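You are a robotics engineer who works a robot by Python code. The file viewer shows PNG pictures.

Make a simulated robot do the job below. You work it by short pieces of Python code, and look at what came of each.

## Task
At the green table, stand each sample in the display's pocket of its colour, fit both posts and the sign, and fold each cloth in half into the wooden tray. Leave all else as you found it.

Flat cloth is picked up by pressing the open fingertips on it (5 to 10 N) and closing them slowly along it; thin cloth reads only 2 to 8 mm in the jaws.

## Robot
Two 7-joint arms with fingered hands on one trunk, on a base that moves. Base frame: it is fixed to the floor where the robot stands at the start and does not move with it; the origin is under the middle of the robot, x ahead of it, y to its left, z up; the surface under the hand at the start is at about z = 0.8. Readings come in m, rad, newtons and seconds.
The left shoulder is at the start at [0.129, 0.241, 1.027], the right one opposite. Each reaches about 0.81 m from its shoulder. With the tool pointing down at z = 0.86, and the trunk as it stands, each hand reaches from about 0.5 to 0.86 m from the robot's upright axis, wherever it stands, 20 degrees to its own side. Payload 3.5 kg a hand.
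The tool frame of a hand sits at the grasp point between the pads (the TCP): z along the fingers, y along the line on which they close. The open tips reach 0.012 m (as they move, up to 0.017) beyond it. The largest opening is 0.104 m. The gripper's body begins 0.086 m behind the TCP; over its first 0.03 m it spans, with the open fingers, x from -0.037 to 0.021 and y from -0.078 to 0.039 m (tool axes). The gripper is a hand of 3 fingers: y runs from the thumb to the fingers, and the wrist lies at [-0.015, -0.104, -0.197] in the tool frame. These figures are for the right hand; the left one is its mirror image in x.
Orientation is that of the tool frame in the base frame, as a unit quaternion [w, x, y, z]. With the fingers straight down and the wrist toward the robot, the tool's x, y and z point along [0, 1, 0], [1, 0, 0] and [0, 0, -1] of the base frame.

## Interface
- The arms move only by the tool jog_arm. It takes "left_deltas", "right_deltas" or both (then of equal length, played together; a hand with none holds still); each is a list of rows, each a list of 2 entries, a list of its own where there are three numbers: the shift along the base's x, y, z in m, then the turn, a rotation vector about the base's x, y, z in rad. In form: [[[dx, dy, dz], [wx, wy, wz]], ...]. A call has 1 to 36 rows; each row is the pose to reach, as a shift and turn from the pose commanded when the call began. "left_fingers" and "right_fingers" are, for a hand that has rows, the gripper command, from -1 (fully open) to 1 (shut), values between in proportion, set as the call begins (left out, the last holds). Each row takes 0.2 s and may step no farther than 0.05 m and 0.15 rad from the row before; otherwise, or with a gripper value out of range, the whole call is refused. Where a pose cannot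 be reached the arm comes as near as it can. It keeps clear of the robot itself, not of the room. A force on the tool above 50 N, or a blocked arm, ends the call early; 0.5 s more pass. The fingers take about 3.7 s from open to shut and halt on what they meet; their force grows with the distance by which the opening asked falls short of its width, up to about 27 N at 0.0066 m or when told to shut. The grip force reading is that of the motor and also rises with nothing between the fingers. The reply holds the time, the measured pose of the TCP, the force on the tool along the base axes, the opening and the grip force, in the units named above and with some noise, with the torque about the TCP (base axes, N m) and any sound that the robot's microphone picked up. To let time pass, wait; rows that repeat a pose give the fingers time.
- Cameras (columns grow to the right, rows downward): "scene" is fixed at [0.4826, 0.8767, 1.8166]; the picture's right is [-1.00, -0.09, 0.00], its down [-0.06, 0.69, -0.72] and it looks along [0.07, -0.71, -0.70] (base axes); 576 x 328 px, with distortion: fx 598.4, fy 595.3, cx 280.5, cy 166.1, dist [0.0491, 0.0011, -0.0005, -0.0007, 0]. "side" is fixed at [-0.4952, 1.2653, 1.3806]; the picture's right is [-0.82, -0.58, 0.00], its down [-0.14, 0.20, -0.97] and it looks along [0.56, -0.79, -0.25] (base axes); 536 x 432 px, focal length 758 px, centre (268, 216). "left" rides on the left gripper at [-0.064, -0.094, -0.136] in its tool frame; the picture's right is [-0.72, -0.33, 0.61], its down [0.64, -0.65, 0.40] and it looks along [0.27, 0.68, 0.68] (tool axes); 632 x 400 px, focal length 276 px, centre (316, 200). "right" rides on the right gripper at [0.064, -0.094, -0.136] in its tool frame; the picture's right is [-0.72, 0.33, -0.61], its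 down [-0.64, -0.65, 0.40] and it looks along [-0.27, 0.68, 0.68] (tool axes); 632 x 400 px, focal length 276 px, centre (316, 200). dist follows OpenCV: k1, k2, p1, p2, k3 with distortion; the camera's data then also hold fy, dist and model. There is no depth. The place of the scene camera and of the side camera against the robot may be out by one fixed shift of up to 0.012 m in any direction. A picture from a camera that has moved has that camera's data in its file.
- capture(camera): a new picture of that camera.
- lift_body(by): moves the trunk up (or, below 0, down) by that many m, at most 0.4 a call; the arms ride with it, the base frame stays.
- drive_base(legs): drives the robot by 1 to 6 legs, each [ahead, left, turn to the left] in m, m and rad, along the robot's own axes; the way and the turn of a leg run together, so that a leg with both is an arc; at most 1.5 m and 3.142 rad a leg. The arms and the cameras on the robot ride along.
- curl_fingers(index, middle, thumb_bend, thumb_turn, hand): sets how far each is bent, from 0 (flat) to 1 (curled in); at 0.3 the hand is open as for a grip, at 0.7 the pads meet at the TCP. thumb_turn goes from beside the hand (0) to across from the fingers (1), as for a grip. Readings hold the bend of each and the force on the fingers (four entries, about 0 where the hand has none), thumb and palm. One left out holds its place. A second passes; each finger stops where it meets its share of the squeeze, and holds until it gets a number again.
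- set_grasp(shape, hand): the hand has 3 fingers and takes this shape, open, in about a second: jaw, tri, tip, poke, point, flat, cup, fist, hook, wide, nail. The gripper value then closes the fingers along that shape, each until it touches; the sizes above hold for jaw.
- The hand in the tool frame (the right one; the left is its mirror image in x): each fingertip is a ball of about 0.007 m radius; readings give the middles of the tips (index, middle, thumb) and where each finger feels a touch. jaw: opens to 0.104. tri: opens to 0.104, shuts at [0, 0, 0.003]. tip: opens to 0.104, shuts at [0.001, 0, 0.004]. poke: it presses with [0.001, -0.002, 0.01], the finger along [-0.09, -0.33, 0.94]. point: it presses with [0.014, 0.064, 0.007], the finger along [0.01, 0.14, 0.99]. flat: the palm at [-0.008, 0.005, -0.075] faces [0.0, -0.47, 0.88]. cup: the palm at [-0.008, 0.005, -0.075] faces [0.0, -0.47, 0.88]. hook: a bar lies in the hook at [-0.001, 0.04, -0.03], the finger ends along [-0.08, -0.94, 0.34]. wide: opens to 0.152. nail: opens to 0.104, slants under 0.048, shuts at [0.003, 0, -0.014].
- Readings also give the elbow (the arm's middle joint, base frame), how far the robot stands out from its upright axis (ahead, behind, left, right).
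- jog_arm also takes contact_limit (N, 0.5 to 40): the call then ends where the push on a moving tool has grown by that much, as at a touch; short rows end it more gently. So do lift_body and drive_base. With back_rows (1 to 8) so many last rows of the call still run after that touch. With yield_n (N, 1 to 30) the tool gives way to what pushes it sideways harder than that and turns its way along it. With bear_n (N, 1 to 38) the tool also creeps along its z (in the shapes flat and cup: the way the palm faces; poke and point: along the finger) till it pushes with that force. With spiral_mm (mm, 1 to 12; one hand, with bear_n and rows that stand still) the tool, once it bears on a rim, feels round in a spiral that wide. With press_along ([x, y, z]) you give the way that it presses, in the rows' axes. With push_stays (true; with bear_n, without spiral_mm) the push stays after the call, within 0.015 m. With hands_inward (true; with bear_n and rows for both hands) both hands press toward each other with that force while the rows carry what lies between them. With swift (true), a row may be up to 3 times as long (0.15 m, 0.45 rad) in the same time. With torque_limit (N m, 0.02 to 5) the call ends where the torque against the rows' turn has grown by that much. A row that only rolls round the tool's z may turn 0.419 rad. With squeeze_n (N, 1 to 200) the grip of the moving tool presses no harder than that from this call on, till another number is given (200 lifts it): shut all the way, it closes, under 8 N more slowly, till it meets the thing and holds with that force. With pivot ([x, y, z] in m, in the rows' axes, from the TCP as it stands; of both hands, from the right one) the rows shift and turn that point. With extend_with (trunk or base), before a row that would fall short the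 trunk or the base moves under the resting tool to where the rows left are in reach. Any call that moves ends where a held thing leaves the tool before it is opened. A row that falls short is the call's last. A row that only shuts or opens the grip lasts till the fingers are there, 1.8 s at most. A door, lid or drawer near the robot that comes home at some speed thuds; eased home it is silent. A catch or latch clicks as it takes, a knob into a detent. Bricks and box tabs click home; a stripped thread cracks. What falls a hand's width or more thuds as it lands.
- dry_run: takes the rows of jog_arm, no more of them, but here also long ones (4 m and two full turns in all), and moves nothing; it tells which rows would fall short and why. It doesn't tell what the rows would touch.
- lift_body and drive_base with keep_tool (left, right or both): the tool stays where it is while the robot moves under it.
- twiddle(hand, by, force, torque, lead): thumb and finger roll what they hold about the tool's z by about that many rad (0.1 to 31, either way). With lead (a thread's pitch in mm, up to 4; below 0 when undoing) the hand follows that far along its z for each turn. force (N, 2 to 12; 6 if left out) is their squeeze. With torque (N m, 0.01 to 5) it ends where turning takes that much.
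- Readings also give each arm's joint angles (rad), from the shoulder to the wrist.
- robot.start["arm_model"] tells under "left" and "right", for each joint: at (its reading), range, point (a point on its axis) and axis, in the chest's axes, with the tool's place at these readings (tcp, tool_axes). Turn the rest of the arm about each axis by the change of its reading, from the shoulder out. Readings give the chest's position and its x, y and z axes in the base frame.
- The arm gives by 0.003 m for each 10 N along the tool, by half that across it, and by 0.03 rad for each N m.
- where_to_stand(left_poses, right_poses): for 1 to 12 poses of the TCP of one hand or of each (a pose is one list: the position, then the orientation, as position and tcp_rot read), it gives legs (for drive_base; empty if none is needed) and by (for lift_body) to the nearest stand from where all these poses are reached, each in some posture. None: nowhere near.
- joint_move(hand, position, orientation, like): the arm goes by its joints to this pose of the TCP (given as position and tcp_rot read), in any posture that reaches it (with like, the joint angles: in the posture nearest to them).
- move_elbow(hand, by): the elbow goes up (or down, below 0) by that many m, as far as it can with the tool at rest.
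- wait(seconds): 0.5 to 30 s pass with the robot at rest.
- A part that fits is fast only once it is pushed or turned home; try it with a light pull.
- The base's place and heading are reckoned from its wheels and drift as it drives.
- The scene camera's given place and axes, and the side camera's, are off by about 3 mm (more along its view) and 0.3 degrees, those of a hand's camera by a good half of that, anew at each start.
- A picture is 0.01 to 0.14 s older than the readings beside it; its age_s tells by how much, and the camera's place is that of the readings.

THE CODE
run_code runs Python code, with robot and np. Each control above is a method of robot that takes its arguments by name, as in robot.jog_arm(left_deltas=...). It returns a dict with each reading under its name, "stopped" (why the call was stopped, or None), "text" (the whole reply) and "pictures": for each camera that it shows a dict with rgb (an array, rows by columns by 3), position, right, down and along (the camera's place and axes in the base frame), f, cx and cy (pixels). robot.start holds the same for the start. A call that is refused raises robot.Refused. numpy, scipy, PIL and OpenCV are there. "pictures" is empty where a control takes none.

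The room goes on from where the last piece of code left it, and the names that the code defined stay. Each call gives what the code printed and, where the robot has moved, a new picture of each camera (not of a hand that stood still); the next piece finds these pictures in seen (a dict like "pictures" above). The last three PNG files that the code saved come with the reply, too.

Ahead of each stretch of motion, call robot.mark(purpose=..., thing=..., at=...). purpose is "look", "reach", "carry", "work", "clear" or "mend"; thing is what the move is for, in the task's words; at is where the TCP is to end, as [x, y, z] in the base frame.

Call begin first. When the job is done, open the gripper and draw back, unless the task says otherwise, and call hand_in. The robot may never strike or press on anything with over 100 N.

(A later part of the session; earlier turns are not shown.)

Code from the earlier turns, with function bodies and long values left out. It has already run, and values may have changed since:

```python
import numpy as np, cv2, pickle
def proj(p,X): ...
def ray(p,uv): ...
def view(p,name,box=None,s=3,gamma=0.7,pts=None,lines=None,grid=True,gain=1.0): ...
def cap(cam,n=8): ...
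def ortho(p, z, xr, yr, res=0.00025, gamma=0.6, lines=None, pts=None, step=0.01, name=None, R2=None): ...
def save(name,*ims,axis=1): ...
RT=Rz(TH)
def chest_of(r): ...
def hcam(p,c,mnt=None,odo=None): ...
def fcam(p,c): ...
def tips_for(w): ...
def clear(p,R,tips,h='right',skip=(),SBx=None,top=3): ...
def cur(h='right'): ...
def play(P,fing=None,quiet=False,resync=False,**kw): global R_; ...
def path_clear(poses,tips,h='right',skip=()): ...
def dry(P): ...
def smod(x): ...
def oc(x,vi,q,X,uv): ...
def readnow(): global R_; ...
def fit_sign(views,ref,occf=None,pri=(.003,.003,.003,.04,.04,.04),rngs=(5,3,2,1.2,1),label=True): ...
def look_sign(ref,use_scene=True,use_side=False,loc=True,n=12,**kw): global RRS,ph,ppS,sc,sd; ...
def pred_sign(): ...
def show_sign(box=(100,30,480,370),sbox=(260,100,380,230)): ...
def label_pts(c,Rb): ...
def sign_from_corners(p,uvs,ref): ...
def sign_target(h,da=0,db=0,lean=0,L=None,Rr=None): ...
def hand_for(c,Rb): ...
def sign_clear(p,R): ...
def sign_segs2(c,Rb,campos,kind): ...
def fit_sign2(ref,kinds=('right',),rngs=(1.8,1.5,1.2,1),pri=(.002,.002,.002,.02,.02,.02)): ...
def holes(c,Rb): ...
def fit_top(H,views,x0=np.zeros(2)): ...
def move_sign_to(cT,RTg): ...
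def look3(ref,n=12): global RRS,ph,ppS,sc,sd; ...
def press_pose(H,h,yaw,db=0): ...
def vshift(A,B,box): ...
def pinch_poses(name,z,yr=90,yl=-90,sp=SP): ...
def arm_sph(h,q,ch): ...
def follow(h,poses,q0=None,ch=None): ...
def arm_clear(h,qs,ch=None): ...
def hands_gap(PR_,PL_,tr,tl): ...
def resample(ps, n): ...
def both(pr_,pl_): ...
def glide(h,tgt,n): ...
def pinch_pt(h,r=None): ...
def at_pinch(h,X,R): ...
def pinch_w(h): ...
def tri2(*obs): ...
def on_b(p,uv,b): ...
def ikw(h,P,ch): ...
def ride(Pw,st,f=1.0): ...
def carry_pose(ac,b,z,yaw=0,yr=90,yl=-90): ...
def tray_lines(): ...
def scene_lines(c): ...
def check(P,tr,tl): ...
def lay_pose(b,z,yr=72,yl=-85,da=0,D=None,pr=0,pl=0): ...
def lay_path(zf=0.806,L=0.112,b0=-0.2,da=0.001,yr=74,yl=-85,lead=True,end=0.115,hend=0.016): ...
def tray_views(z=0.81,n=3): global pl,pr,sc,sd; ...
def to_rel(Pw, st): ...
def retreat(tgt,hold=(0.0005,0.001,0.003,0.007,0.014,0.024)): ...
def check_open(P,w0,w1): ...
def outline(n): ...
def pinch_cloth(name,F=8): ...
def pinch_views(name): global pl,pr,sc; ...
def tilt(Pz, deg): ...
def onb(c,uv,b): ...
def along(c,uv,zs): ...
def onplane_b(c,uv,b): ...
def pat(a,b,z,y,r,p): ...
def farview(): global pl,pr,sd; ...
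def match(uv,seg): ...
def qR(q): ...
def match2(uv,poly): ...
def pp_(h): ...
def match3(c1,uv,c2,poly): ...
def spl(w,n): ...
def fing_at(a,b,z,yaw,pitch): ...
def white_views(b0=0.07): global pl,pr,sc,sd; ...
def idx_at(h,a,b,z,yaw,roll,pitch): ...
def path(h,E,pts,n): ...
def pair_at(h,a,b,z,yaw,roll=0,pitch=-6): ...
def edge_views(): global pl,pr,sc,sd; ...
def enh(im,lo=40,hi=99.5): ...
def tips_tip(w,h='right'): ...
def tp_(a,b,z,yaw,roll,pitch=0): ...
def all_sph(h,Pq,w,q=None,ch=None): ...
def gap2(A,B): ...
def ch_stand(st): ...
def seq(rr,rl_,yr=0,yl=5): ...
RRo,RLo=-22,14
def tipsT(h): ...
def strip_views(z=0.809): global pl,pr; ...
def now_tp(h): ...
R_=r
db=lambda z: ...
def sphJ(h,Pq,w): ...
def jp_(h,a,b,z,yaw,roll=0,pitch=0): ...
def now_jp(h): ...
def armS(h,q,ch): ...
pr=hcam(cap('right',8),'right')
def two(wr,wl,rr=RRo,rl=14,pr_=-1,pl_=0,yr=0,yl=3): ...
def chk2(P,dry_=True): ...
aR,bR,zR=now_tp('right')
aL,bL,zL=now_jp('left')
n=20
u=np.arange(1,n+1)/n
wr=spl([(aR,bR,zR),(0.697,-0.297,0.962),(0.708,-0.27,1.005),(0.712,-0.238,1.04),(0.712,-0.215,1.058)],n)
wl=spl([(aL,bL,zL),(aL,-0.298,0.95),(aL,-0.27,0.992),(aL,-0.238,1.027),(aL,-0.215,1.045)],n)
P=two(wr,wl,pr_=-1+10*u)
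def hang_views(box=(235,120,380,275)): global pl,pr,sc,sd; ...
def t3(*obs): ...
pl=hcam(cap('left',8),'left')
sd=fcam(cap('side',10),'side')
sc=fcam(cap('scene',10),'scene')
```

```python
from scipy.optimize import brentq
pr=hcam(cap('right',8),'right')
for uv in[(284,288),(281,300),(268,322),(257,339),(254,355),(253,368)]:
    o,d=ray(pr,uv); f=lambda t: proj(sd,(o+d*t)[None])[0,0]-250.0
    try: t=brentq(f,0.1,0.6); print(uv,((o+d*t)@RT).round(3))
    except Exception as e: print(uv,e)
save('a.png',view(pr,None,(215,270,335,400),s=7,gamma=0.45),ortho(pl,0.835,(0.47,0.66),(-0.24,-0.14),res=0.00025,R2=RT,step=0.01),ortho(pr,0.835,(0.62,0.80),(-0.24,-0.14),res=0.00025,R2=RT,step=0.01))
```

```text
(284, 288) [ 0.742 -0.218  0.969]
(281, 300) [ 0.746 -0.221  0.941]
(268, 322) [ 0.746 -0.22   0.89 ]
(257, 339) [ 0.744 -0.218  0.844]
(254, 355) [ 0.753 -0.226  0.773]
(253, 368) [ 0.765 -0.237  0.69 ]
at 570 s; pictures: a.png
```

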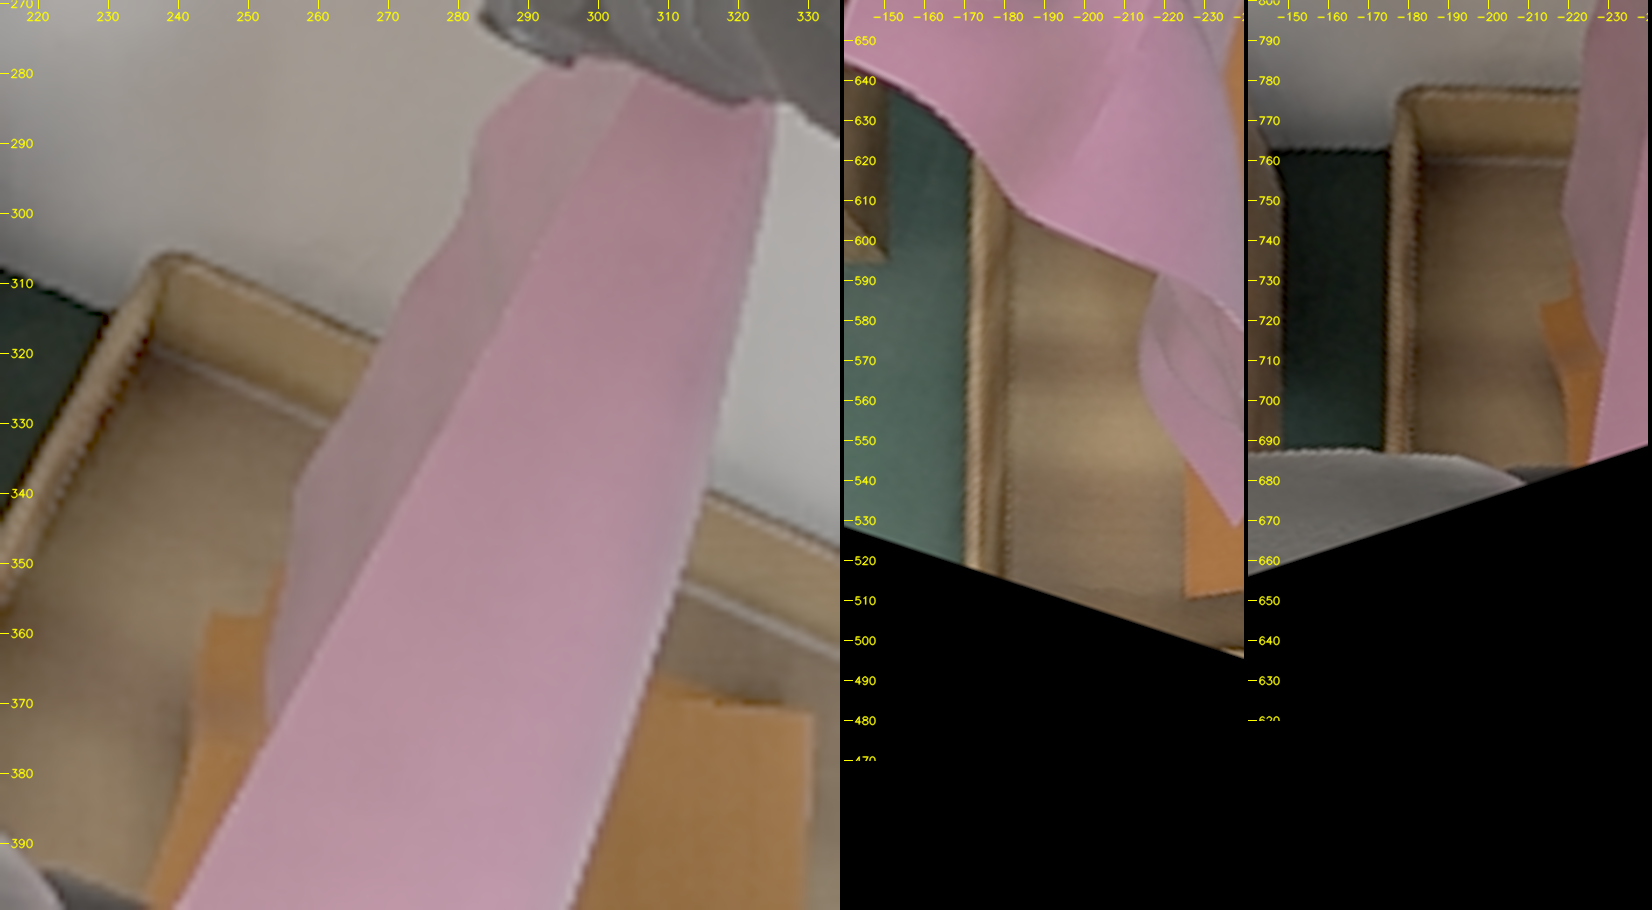

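```python
aR,bR,zR=now_tp('right'); aL,bL,zL=now_jp('left')
n=26; u=np.arange(1,n+1)/n
W_=np.array([(bR,zR),(-0.198,1.047),(-0.189,1.030),(-0.190,1.014),(-0.206,1.003),(-0.238,0.993),(-0.277,0.976),(-0.312,0.957)])
w=spl(W_,n); k=np.clip(u*4,0,1); k2=np.interp(u,[0,0.3,0.6,1],[0,1,1,0])
wr=np.c_[aR-0.002*k,w[:,0],w[:,1]]; wl=np.c_[aL+0.005*k,w[:,0]+0.003*k2,w[:,1]-0.013-0.004*k]
P=two(wr,wl,pr_=9-6*u)
if chk2(P):
    robot.mark(purpose='carry',thing='pink cloth',at=list(P['right'][-1][0]))
    r=play(P)
    def lay_views(z=0.807):
        global pl,pr,sd,sc
        pl=hcam(cap('left',4),'left'); pr=hcam(cap('right',4),'right'); sd=fcam(cap('side',4),'side'); sc=fcam(cap('scene',4),'scene')
        save('a.png',view(sd,None,(240,170,370,270),s=7,gamma=0.55),view(sc,None,(225,95,340,145),s=8,gamma=0.6))
        save('b.png',*[ortho(c,z,(0.49,0.78),(-0.37,-0.17),res=0.0003,R2=RT,step=0.02) for c in(pr,pl)])
    lay_views()
```

```text
gap 19 ik 0.0001 0.0001 [ 1.65  0.29 -0.59  1.11  0.77 -1.42  0.64] [ 2.1  -0.11 -1.52  1.15  1.19 -1.29  1.4 ] (79, 'shelf', 0) (65, 'shelf', 0)
((29.0, 'wall', 'middle0'), 25) ((70.5, 'shelf', 'flange'), 0)
every row is in reach
right err mm [-0.7 -0.3  0.1] deg [-0.12  0.02 -0.25]
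left err mm [ 0.3 -0.3 -0.9] deg [-0.5  -0.14  0.24]
t 575.6 stopped None
right p [0.6442, -0.4362, 0.9602] F [-1.4, 0.3, 0.3] M [-0.02, -0.11, -0.06] w 0.0 gf 7.1 bend [0.66, 1.0, 0.7, 1.0] ff [0.0, 0.0, 0.0, 0.0, 0.0, 0.0]
left p [0.5178, -0.4131, 0.9423] F [0.2, -1.1, 1.1] M [0.2, 0.08, 0.06] w 0.0 gf 14.7 bend [0.7, 0.71, 0.7, 1.0] ff [0.0, 0.1, 0.1, 0.1, 0.1, 0.0]
left joints allow a turn about the tool's z of: [1.571, -0.349] | right joints allow a turn about the tool's z of: [0.698, -1.047]
at 576 s; pictures: scene, right, left, side, a.png, b.png
```

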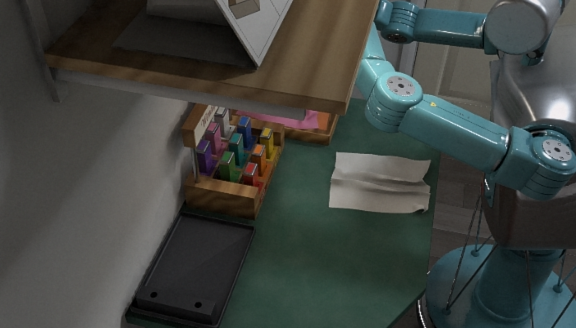

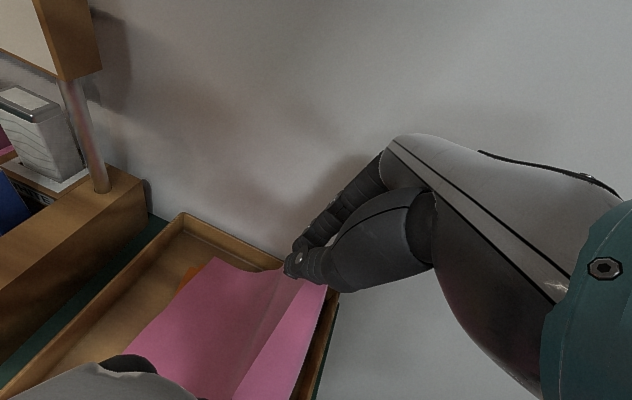

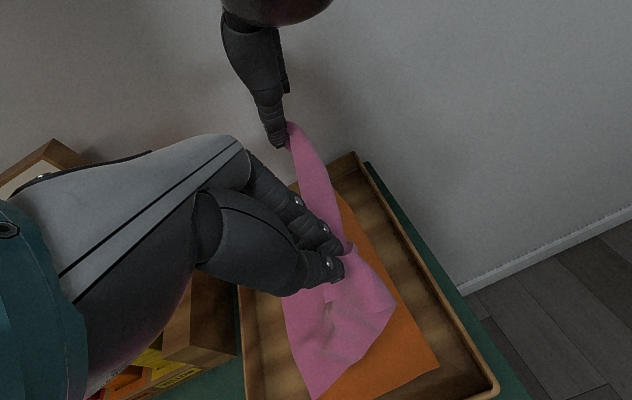

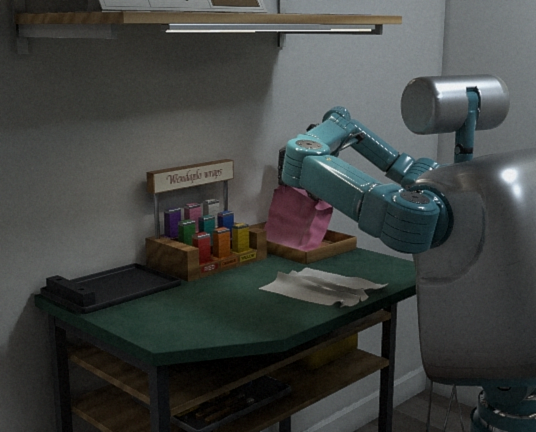

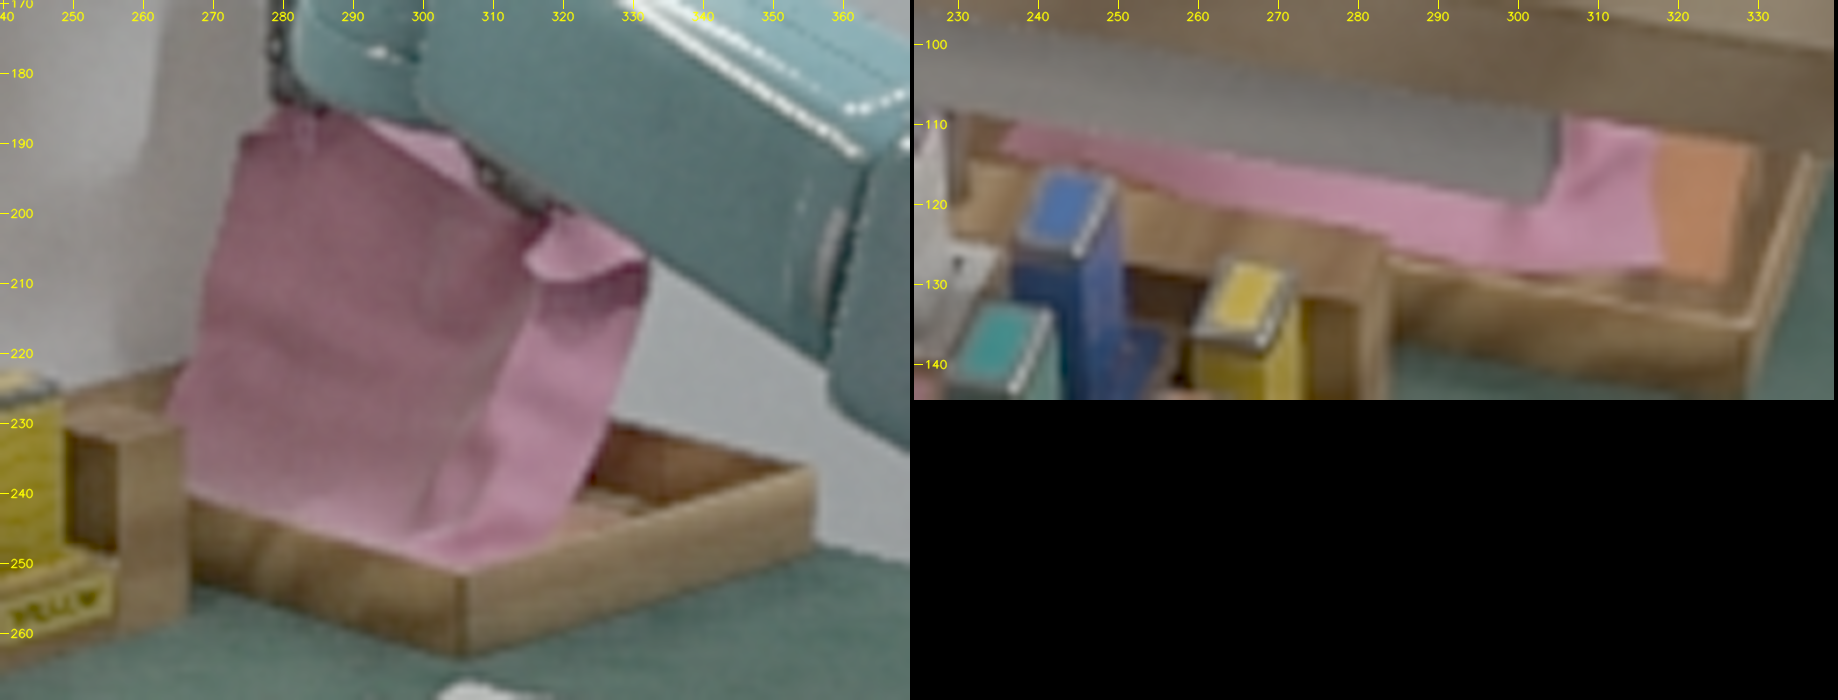

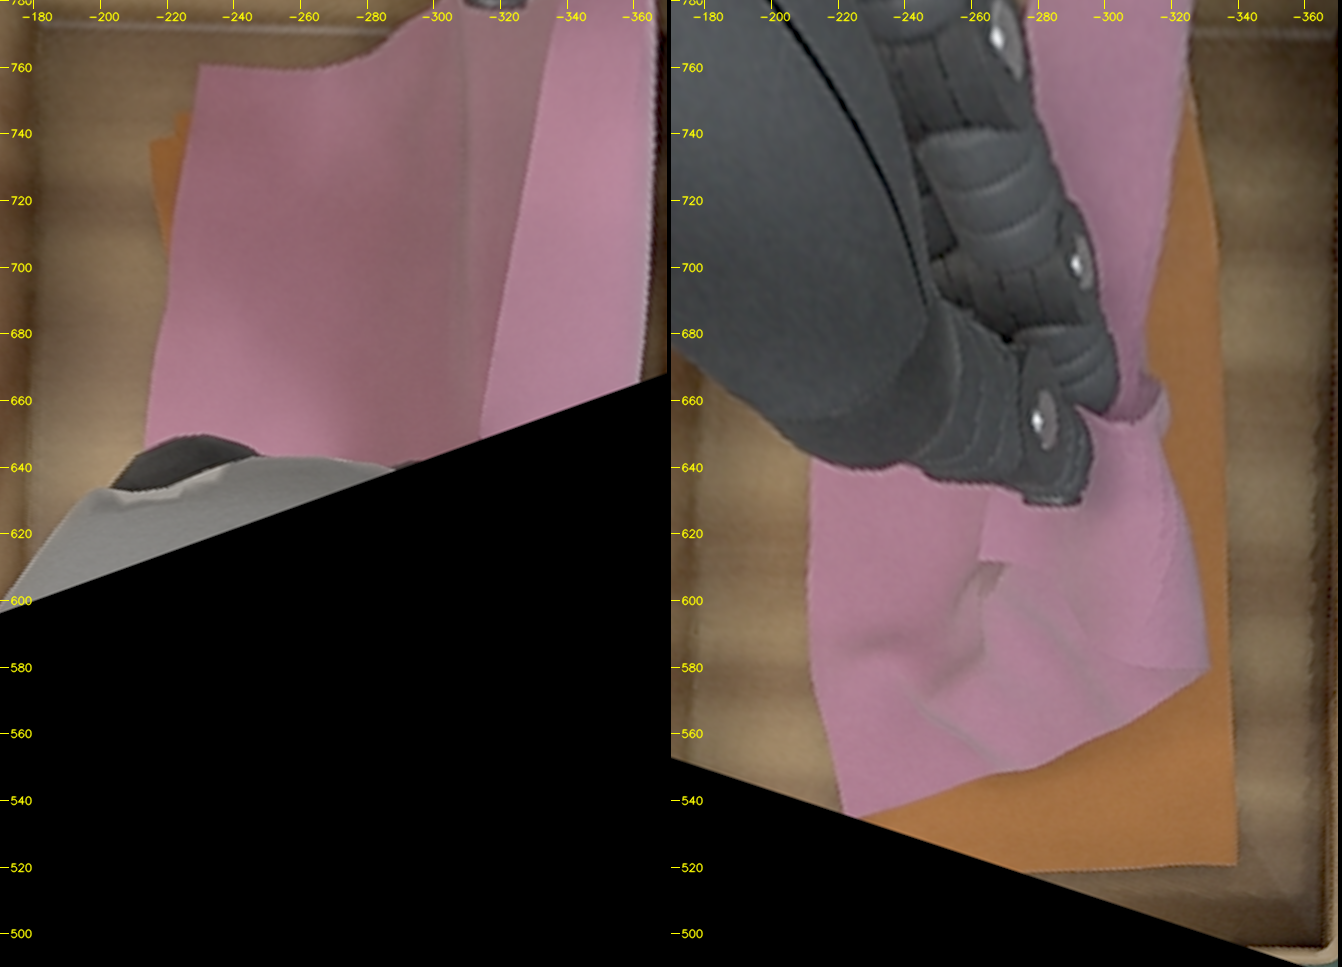

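```python
aR,bR,zR=now_tp('right'); aL,bL,zL=now_jp('left')
n=30; u=np.arange(1,n+1)/n
wr=spl([(aR,bR,zR),(aR,-0.327,0.932),(aR,-0.337,0.906),(aR,-0.329,0.892),(aR,-0.297,0.894),(aR+0.002,-0.266,0.879),(aR+0.004,-0.242,0.856),(aR+0.005,-0.229,0.834)],n)
wl=spl([(aL,bL,zL),(aL,-0.326,0.916),(aL,-0.335,0.892),(aL,-0.328,0.880),(aL,-0.299,0.884),(aL+0.002,-0.271,0.872),(aL+0.004,-0.249,0.852),(aL+0.005,-0.237,0.834)],n)
P=two(wr,wl,pr_=3-3*u,rl=14-6*np.clip(2*u-1,0,1),yl=3-3*u)
if chk2(P):
    robot.mark(purpose='work',thing='pink cloth',at=list(P['right'][-1][0]))
    r=play(P); lay_views(0.81)
```

```text
gap 18 ik 0.0001 0.0001 [ 1.5   0.12 -0.71  0.96  0.67 -1.19  0.7 ] [ 1.96  0.1  -1.68  1.38  1.07 -1.19  1.42] (83, 'trayF', 29) (103, 'trayF', 29)
((19.8, 'wall', 'middle0'), 29) ((43.8, 'trayR', 'index2'), 11)
every row is in reach
right err mm [ 0.2 -0.2 -0.8] deg [ 0.17 -0.25 -0.38]
left err mm [ 0.5 -0.5 -0.8] deg [-0.31 -0.16  0.34]
t 582.3 stopped None
right p [0.6645, -0.3552, 0.8363] F [-0.6, 0.1, 0.1] M [-0.01, -0.06, 0.01] w 0.0 gf 6.6 bend [0.66, 1.0, 0.7, 1.0] ff [0.1, 0.0, 0.0, 0.1, 0.0, 0.0]
left p [0.5358, -0.3406, 0.8363] F [-0.5, -1.0, 0.7] M [0.16, -0.02, 0.1] w 0.0 gf 14.9 bend [0.7, 0.71, 0.7, 1.0] ff [0.0, 0.1, 0.0, 0.0, 0.0, 0.0]
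left joints allow a turn about the tool's z of: [1.745, -0.349] | right joints allow a turn about the tool's z of: [0.524, -0.873]
at 583 s; pictures: scene, right, left, side, a.png, b.png
```

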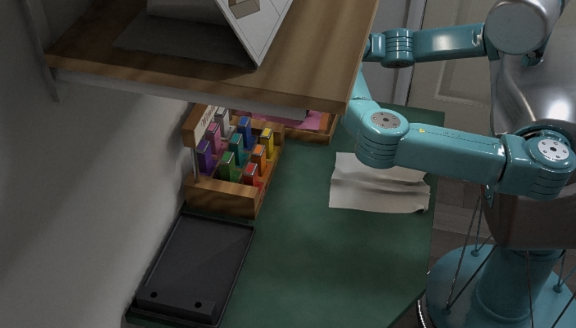

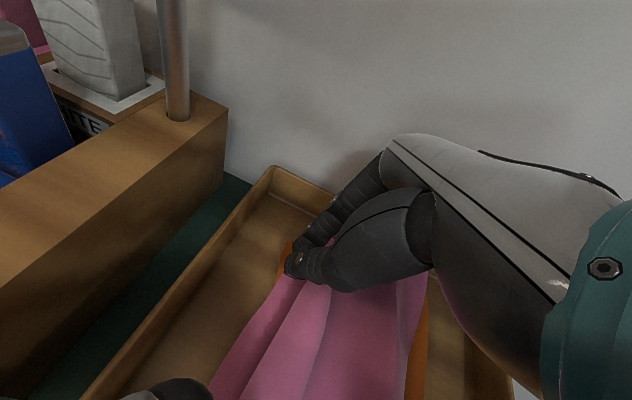

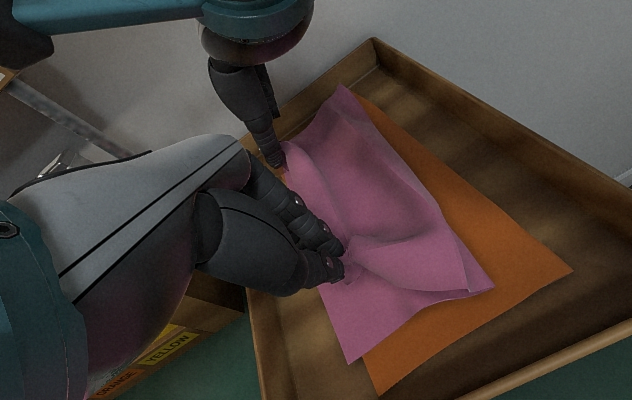

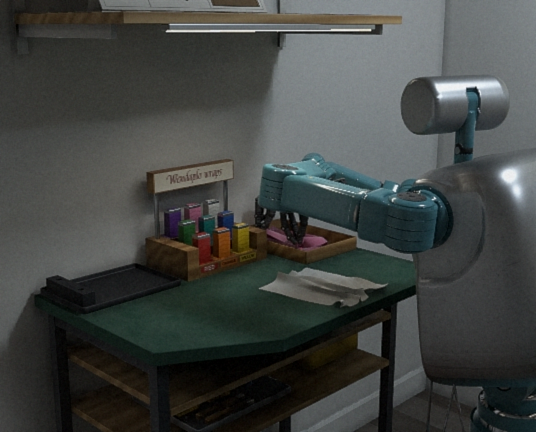

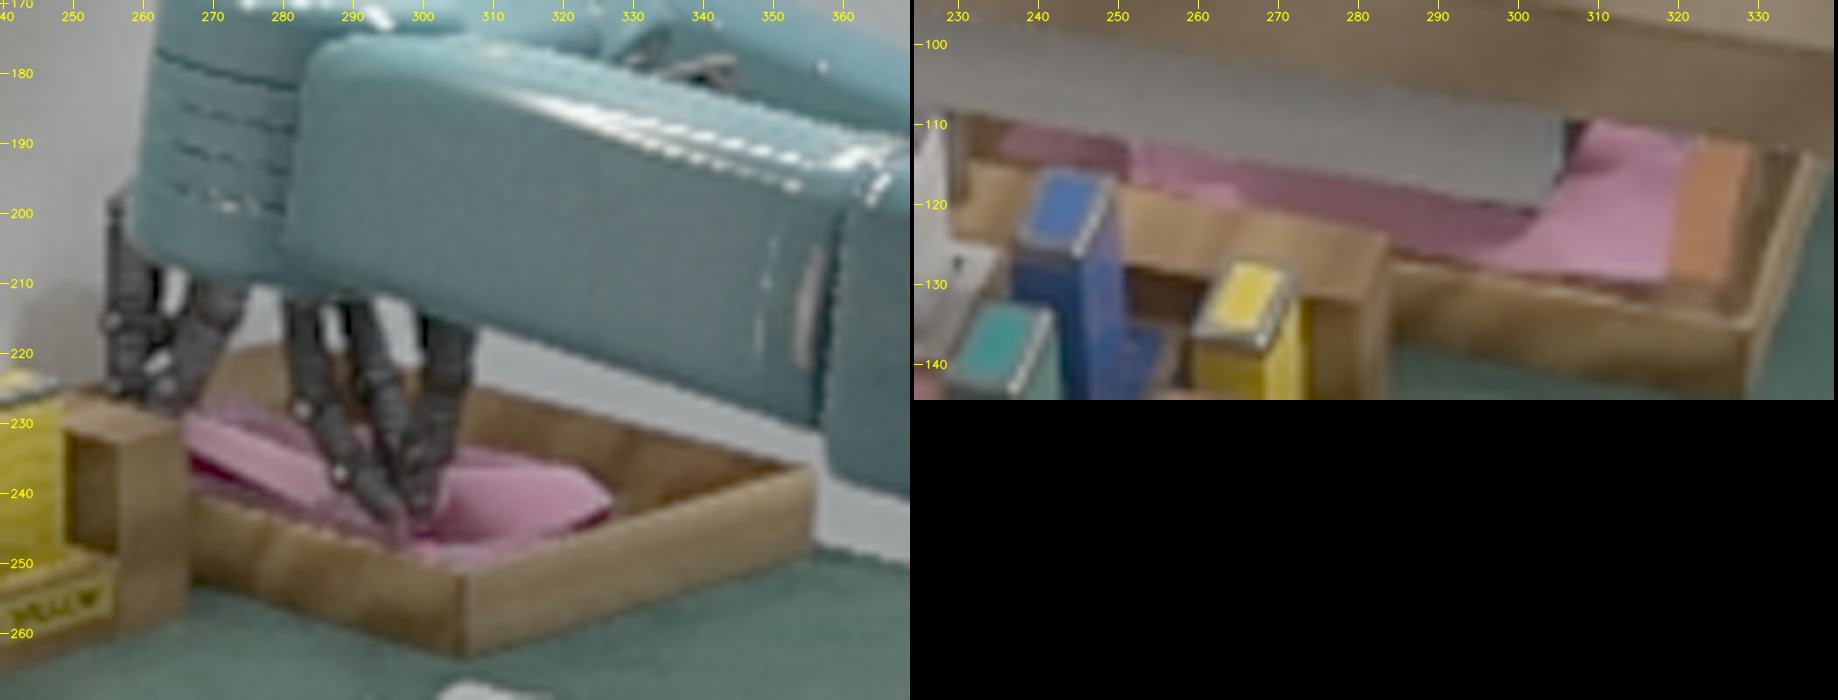

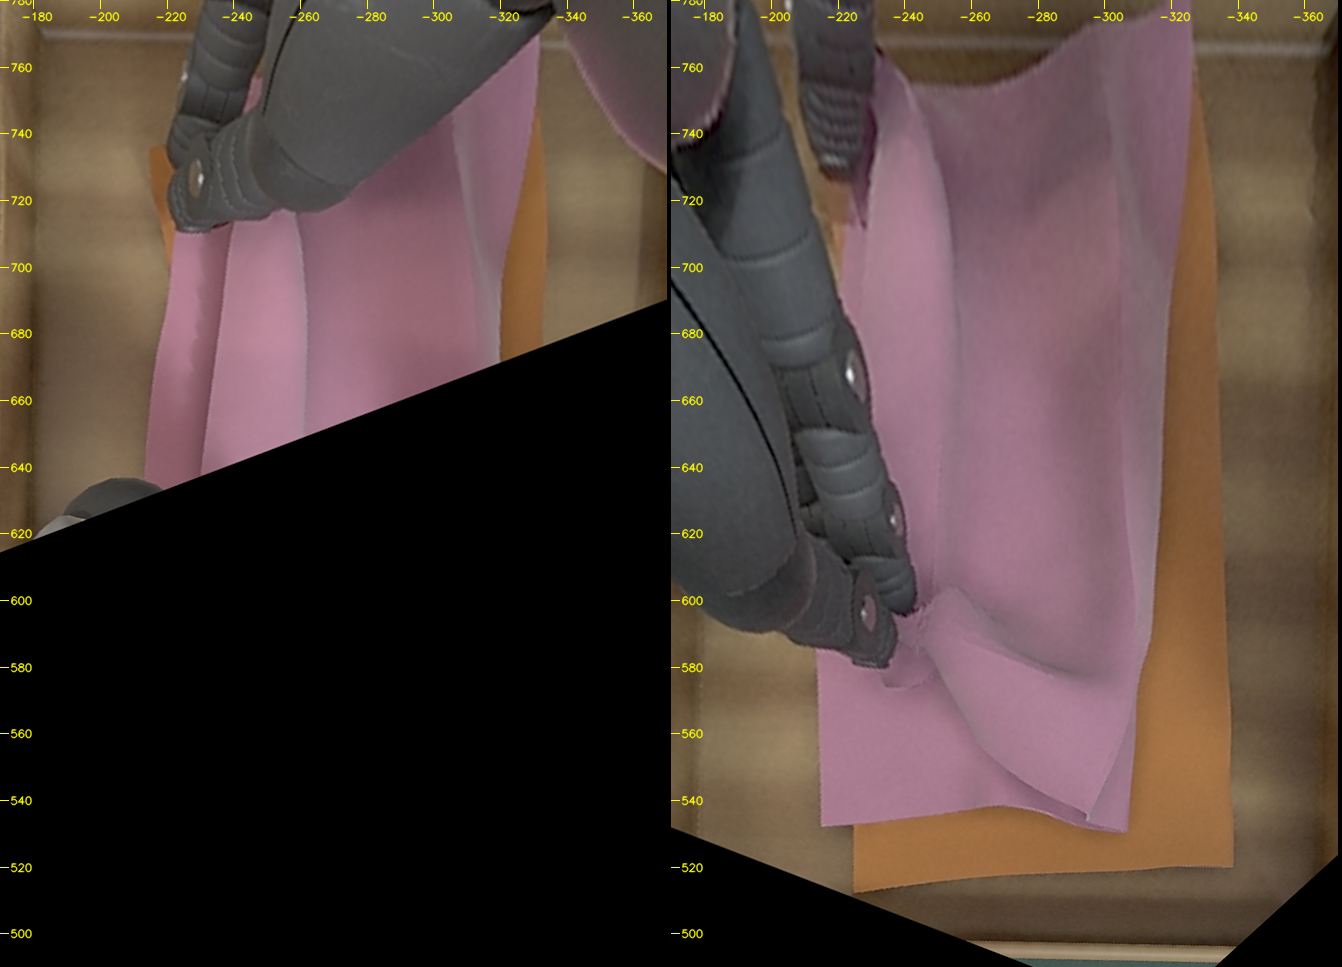

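```python
pl=hcam(cap('left',10),'left'); pr=hcam(cap('right',10),'right'); sd=fcam(cap('side',12),'side'); sc=fcam(cap('scene',12),'scene')
save('a.png',view(pl,None,(300,215,420,330),s=8,gamma=0.5),view(pl,None,(255,115,345,230),s=8,gamma=0.5))
save('b.png',view(sd,None,(250,218,335,258),s=20,gamma=0.5))
save('c.png',view(sc,None,(228,102,330,135),s=17,gamma=0.55))
print(tipsT('right').round(4),tipsT('left').round(4)); print(pl['position']@RT, pr['position']@RT)
```

```text
[[ 0.7225 -0.2273  0.8318]
 [ 0.7136 -0.2615  0.8876]
 [ 0.7085 -0.2283  0.8324]] [[ 0.5887 -0.2438  0.8325]
 [ 0.5863 -0.2289  0.8315]
 [ 0.5776 -0.2381  0.8323]]
[ 0.4917 -0.2817  0.9799] [ 0.6199 -0.2209  0.9861]
at 583 s; pictures: a.png, b.png, c.png
```

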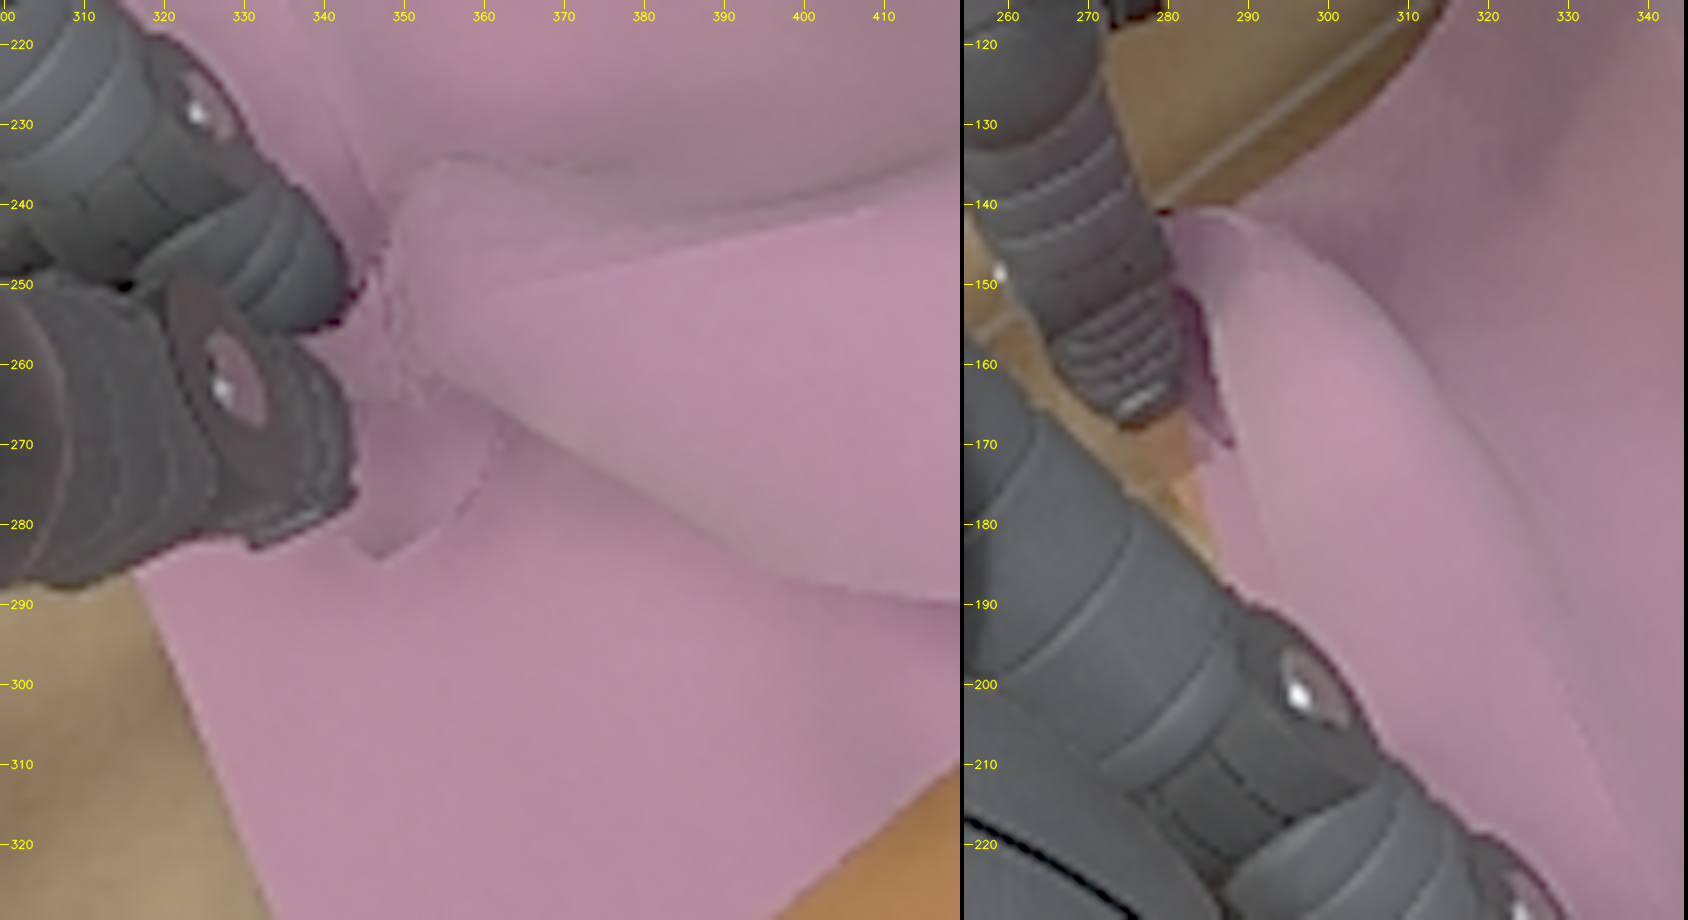

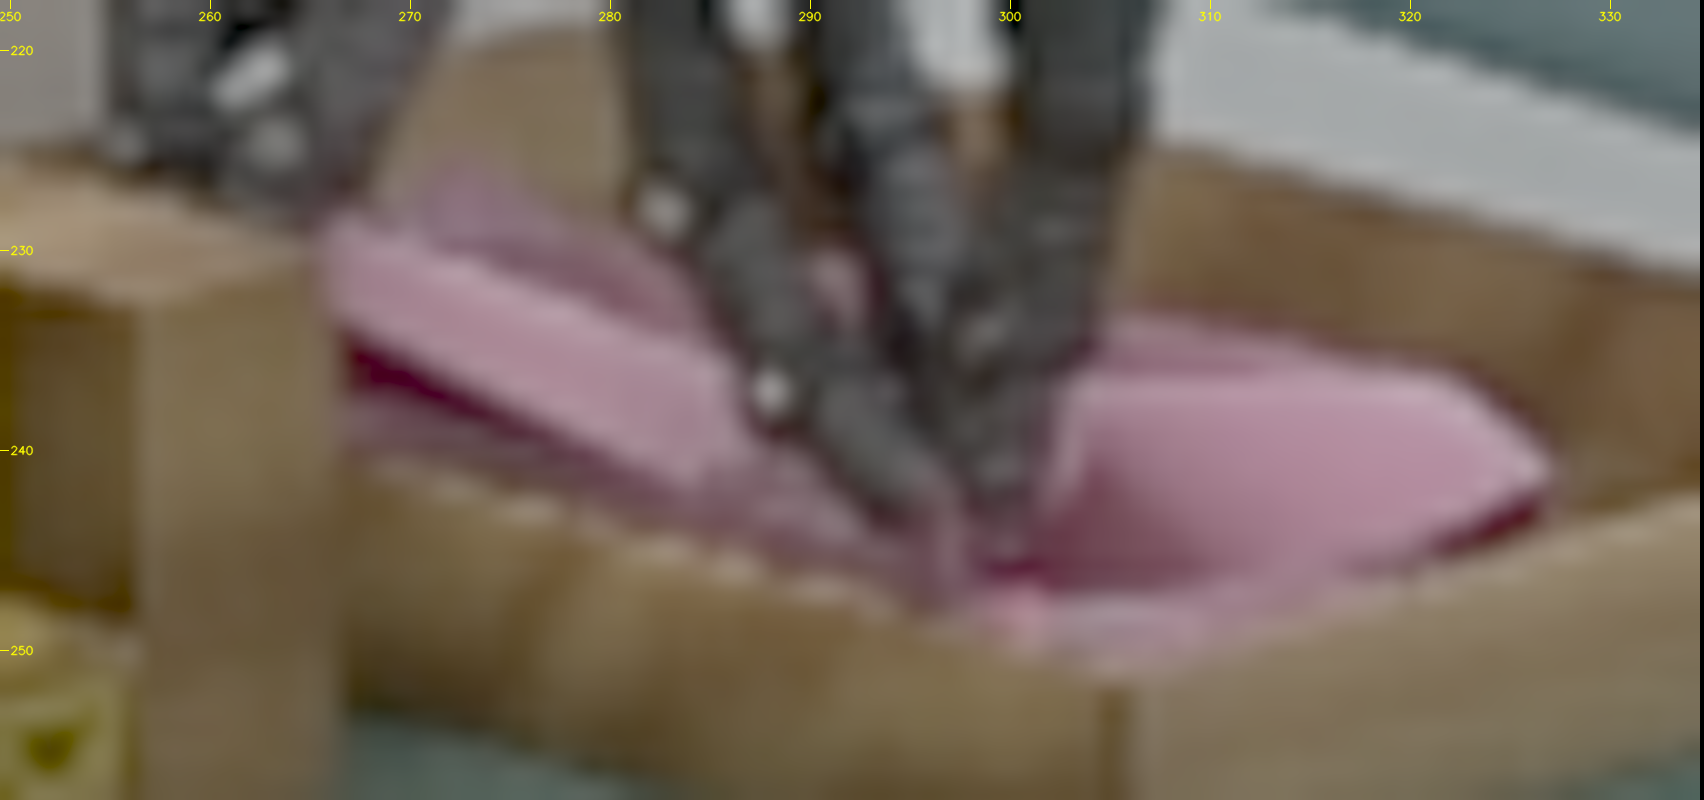

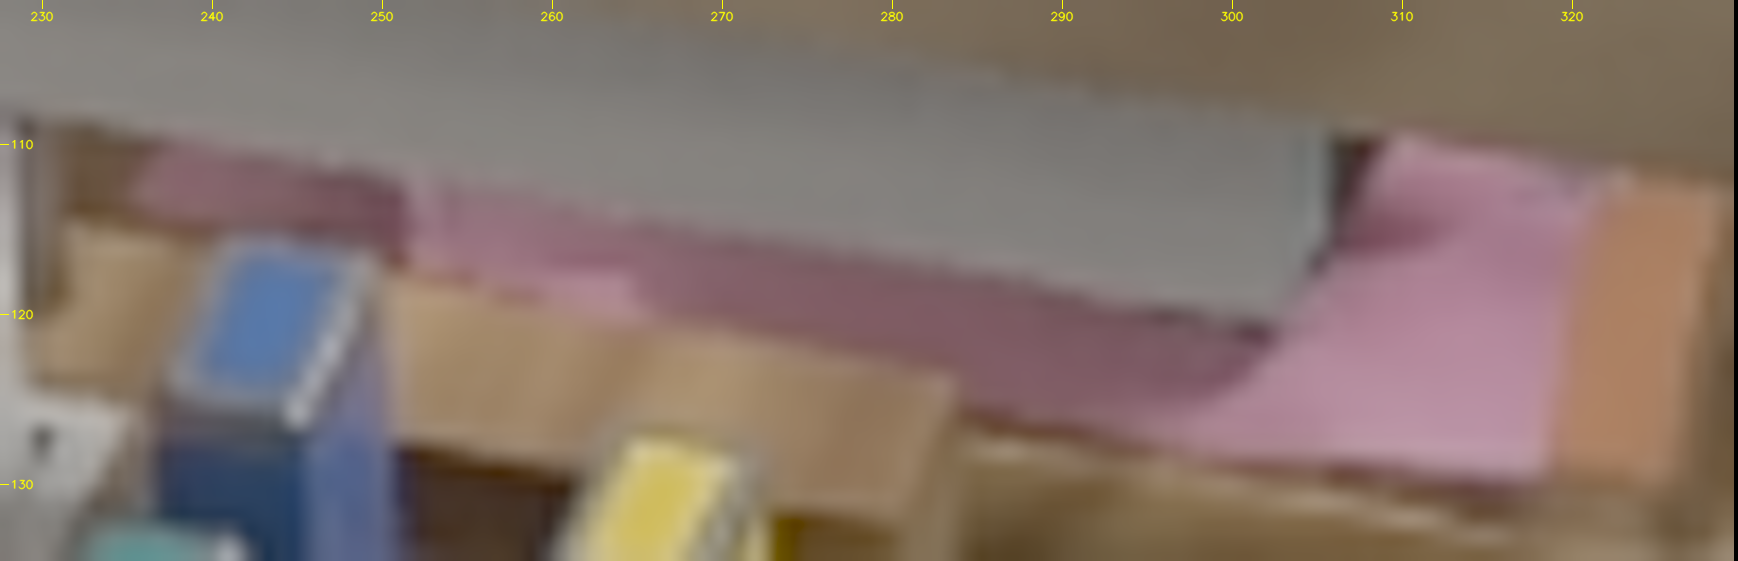

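```python
aR,bR,zR=now_tp('right'); aL,bL,zL=now_jp('left'); print(aR,bR,zR,aL,bL,zL)
n=10; u=np.arange(1,n+1)/n; s=u*u*(3-2*u)
wr=np.c_[aR+(0.737-aR)*s,bR+(-0.2215-bR)*s,zR+(0.826-zR)*s]; wl=np.c_[aL+(0.608-aL)*s,bL+(-0.226-bL)*s,zL+(0.8195-zL)*u**1.5]
for rr,pt,rl_ in[(-22,14,5),(-30,14,5),(-34,16,5),(-30,14,8)]:
    P=two(wr,wl,rr=RRo+(rr-RRo)*s,pr_=pt*s,rl=8+(rl_-8)*s,yl=0); chk2(P,False)
    ch=chest_of(R_); qr=follow('right',P['right']); B=jp_('left',0.585,-0.229,0.8175,0,rl_,0)
    print('open gap',round(gap2(all_sph('right',P['right'][-1],0.0,qr[-1][0],ch),sphJ('left',B,0.05))*1000))
```

```text
0.7149999999999999 -0.22899999999999995 0.8339999999999999 0.5854999999999999 -0.23699999999999996 0.8339999999999997
gap -10 ik 0.0 0.0001 [ 1.41  0.15 -0.77  1.1   0.42 -1.01  0.9 ] [ 1.95  0.06 -1.71  1.26  1.08 -1.16  1.32] (55, 'trayF', 9) (83, 'blockR', 9)
((9.2, 'trayB', 'index1'), 9) ((35.9, 'trayL', 'middle1'), 9)

open gap 0
gap -5 ik 0.0 0.0001 [ 1.35  0.17 -0.71  1.13  0.48 -0.94  0.91] [ 1.95  0.06 -1.71  1.26  1.08 -1.16  1.32] (46, 'trayF', 9) (83, 'blockR', 9)
((9.1, 'trayB', 'index1'), 9) ((35.9, 'trayL', 'middle1'), 9)

open gap 16
gap -5 ik 0.0 0.0001 [ 1.3   0.18 -0.68  1.17  0.46 -0.88  0.96] [ 1.95  0.06 -1.71  1.26  1.08 -1.16  1.32] (37, 'trayF', 9) (83, 'blockR', 9)
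((9.6, 'trayB', 'index1'), 9) ((35.9, 'trayL', 'middle1'), 9)

open gap 11
gap -1 ik 0.0 0.0001 [ 1.35  0.17 -0.71  1.13  0.48 -0.94  0.91] [ 1.94  0.1  -1.7   1.29  1.07 -1.12  1.35] (46, 'trayF', 9) (78, 'blockR', 9)
((9.1, 'trayB', 'index1'), 9) ((34.6, 'trayL', 'middle1'), 9)

open gap 16
at 583 s; pictures: none, as the robot has not moved
```

```python
def tips_tip(w,h='right'):
    t=np.array([[0,w/2+0.007,0.004],[-0.009,-0.002,-0.058],[0,-w/2-0.007,0.0027]]); return t*([1,1,1] if h=='right' else [-1,1,1])
ch=chest_of(R_); out=[]
for yr in(0,12,24):
  for rr in(-22,-30):
    for pt in(4,9,14):
        A=tp_(0.736,-0.2215,0.826,yr,rr,pt); qa=follow('right',[A])[0]
        cw=clear(*A,tips_for(0.0),'right',skip=('table',),top=1)[0]
        gs=[]
        for rl_ in(5,10):
            B=jp_('left',0.607,-0.226,0.8195,0,rl_,0); qb=follow('left',[B])[0]
            gs.append(round(gap2(all_sph('right',A,0.0,qa[0],ch),np.r_[sphJ('left',B,0.0),armS('left',qb[0],ch)])*1000))
        print(yr,rr,pt,round(qa[1],3),cw,gs,arm_clear('right',[qa])[:2])
```

```text
0 -22 4 0.0 (-0.5, 'wall', 'middle0') [4, 16] (75, 'wall')
0 -22 9 0.0 (2.9, 'wall', 'middle0') [-2, 5] (65, 'trayF')
0 -22 14 0.0 (6.4, 'wall', 'middle0') [-10, -7] (55, 'trayF')
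0 -30 4 0.0 (-0.5, 'wall', 'middle0') [21, 28] (66, 'trayF')
0 -30 9 0.0 (2.9, 'wall', 'middle0') [8, 14] (56, 'trayF')
0 -30 14 0.0 (6.4, 'wall', 'middle0') [-5, 1] (46, 'trayF')
12 -22 4 0.0 (-5.1, 'wall', 'middle0') [21, 30] (58, 'wall')
12 -22 9 0.0 (-2.0, 'wall', 'middle0') [11, 18] (71, 'wall')
12 -22 14 0.0 (1.2, 'wall', 'middle0') [0, 4] (60, 'trayF')
12 -30 4 0.0 (-6.6, 'wall', 'middle0') [37, 42] (54, 'wall')
12 -30 9 0.0 (-2.9, 'wall', 'middle0') [24, 28] (63, 'trayR')
12 -30 14 0.0 (0.3, 'wall', 'middle0') [10, 15] (55, 'trayF')
24 -22 4 0.003 (-11.5, 'wall', 'middle0') [22, 34] (43, 'wall')
24 -22 9 0.0 (-5.4, 'wall', 'middle0') [27, 32] (52, 'wall')
24 -22 14 0.0 (-2.5, 'wall', 'middle0') [15, 21] (64, 'wall')
24 -30 4 0.01 (-15.3, 'wall', 'middle0') [28, 39] (42, 'wall')
24 -30 9 0.0 (-9.2, 'wall', 'middle0') [41, 47] (45, 'wall')
24 -30 14 0.0 (-4.3, 'wall', 'middle0') [30, 37] (52, 'trayR')
at 583 s; pictures: none, as the robot has not moved
```

```python
aR,bR,zR=now_tp('right'); aL,bL,zL=now_jp('left')
n=7; u=np.arange(1,n+1)/n; s=u*u*(3-2*u)
wr=np.c_[aR+(0.720-aR)*s,bR+(-0.2215-bR)*s,zR+(0.827-zR)*s]; wl=np.c_[aL+(0.592-aL)*s,bL+(-0.226-bL)*s,zL+(0.8195-zL)*s]
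P=two(wr,wl,rr=RRo+(-28-RRo)*s,pr_=4*s,rl=8+(2-8)*s,yl=0,pl_=0.2*s)
ok=chk2(P); print(clear(*P['right'][-1],tips_for(0.0),'right',skip=('table',),top=1))
if ok:
    robot.mark(purpose='work',thing='pink cloth',at=list(P['left'][-1][0]))
    r=play(P)
    r=play({'left':[cur('left')]*4},bear_n=3.5,press_along=[0,0,-1]); print(tipsT('left').round(4))
    pl=hcam(cap('left',4),'left'); sc=fcam(cap('scene',6),'scene')
    save('a.png',view(pl,None,(240,70,520,400),s=3.5,gamma=0.5),view(sc,None,(270,102,335,135),s=12,gamma=0.55))
```

```text
gap 14 ik 0.0001 0.0001 [ 1.43  0.16 -0.69  1.04  0.66 -1.08  0.77] [ 1.97  0.05 -1.73  1.33  1.07 -1.22  1.37] (65, 'trayF', 6) (92, 'trayF', 5)
((19.8, 'trayB', 'middle0'), 6) ((37.2, 'trayL', 'middle1'), 6)
every row is in reach
[(15.5, 'wall', 'middle0')]
right err mm [ 0.2 -1.1  0.1] deg [ 0.08  0.08 -0.28]
left err mm [-0.1 -0.1 -0.7] deg [-0.2  -0.2   0.27]
t 584.4 stopped None
right p [0.6704, -0.3499, 0.83] F [-2.9, -0.2, 0.5] M [0.0, -0.26, -0.13] w 0.0 gf 6.7 bend [0.66, 1.0, 0.7, 1.0] ff [0.0, 0.1, 0.0, 0.0, 0.1, 0.1]
left p [0.5434, -0.3308, 0.8218] F [0.1, -1.2, 0.6] M [0.14, 0.02, 0.07] w 0.0 gf 15.1 bend [0.7, 0.71, 0.7, 1.0] ff [0.0, 0.1, 0.0, 0.0, 0.1, 0.0]
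left joints allow a turn about the tool's z of: [1.571, -0.349] | right joints allow a turn about the tool's z of: [0.698, -0.873]
left err mm [-0.  -0.4 -2.4] deg [-0.28 -0.27  0.27]
t 585.3 stopped None
left p [0.5435, -0.3311, 0.8201] F [-0.2, -1.0, 3.5] M [0.12, 0.06, 0.06] w 0.0 gf 14.8 bend [0.7, 0.71, 0.7, 1.0] ff [0.0, 0.0, 0.0, 0.0, 0.0, 0.1]
left joints allow a turn about the tool's z of: [1.571, -0.349]
[[ 0.5947 -0.2327  0.8157]
 [ 0.5923 -0.2177  0.8163]
 [ 0.5836 -0.227   0.8161]]
at 585 s; pictures: scene, right, left, side, a.png
```

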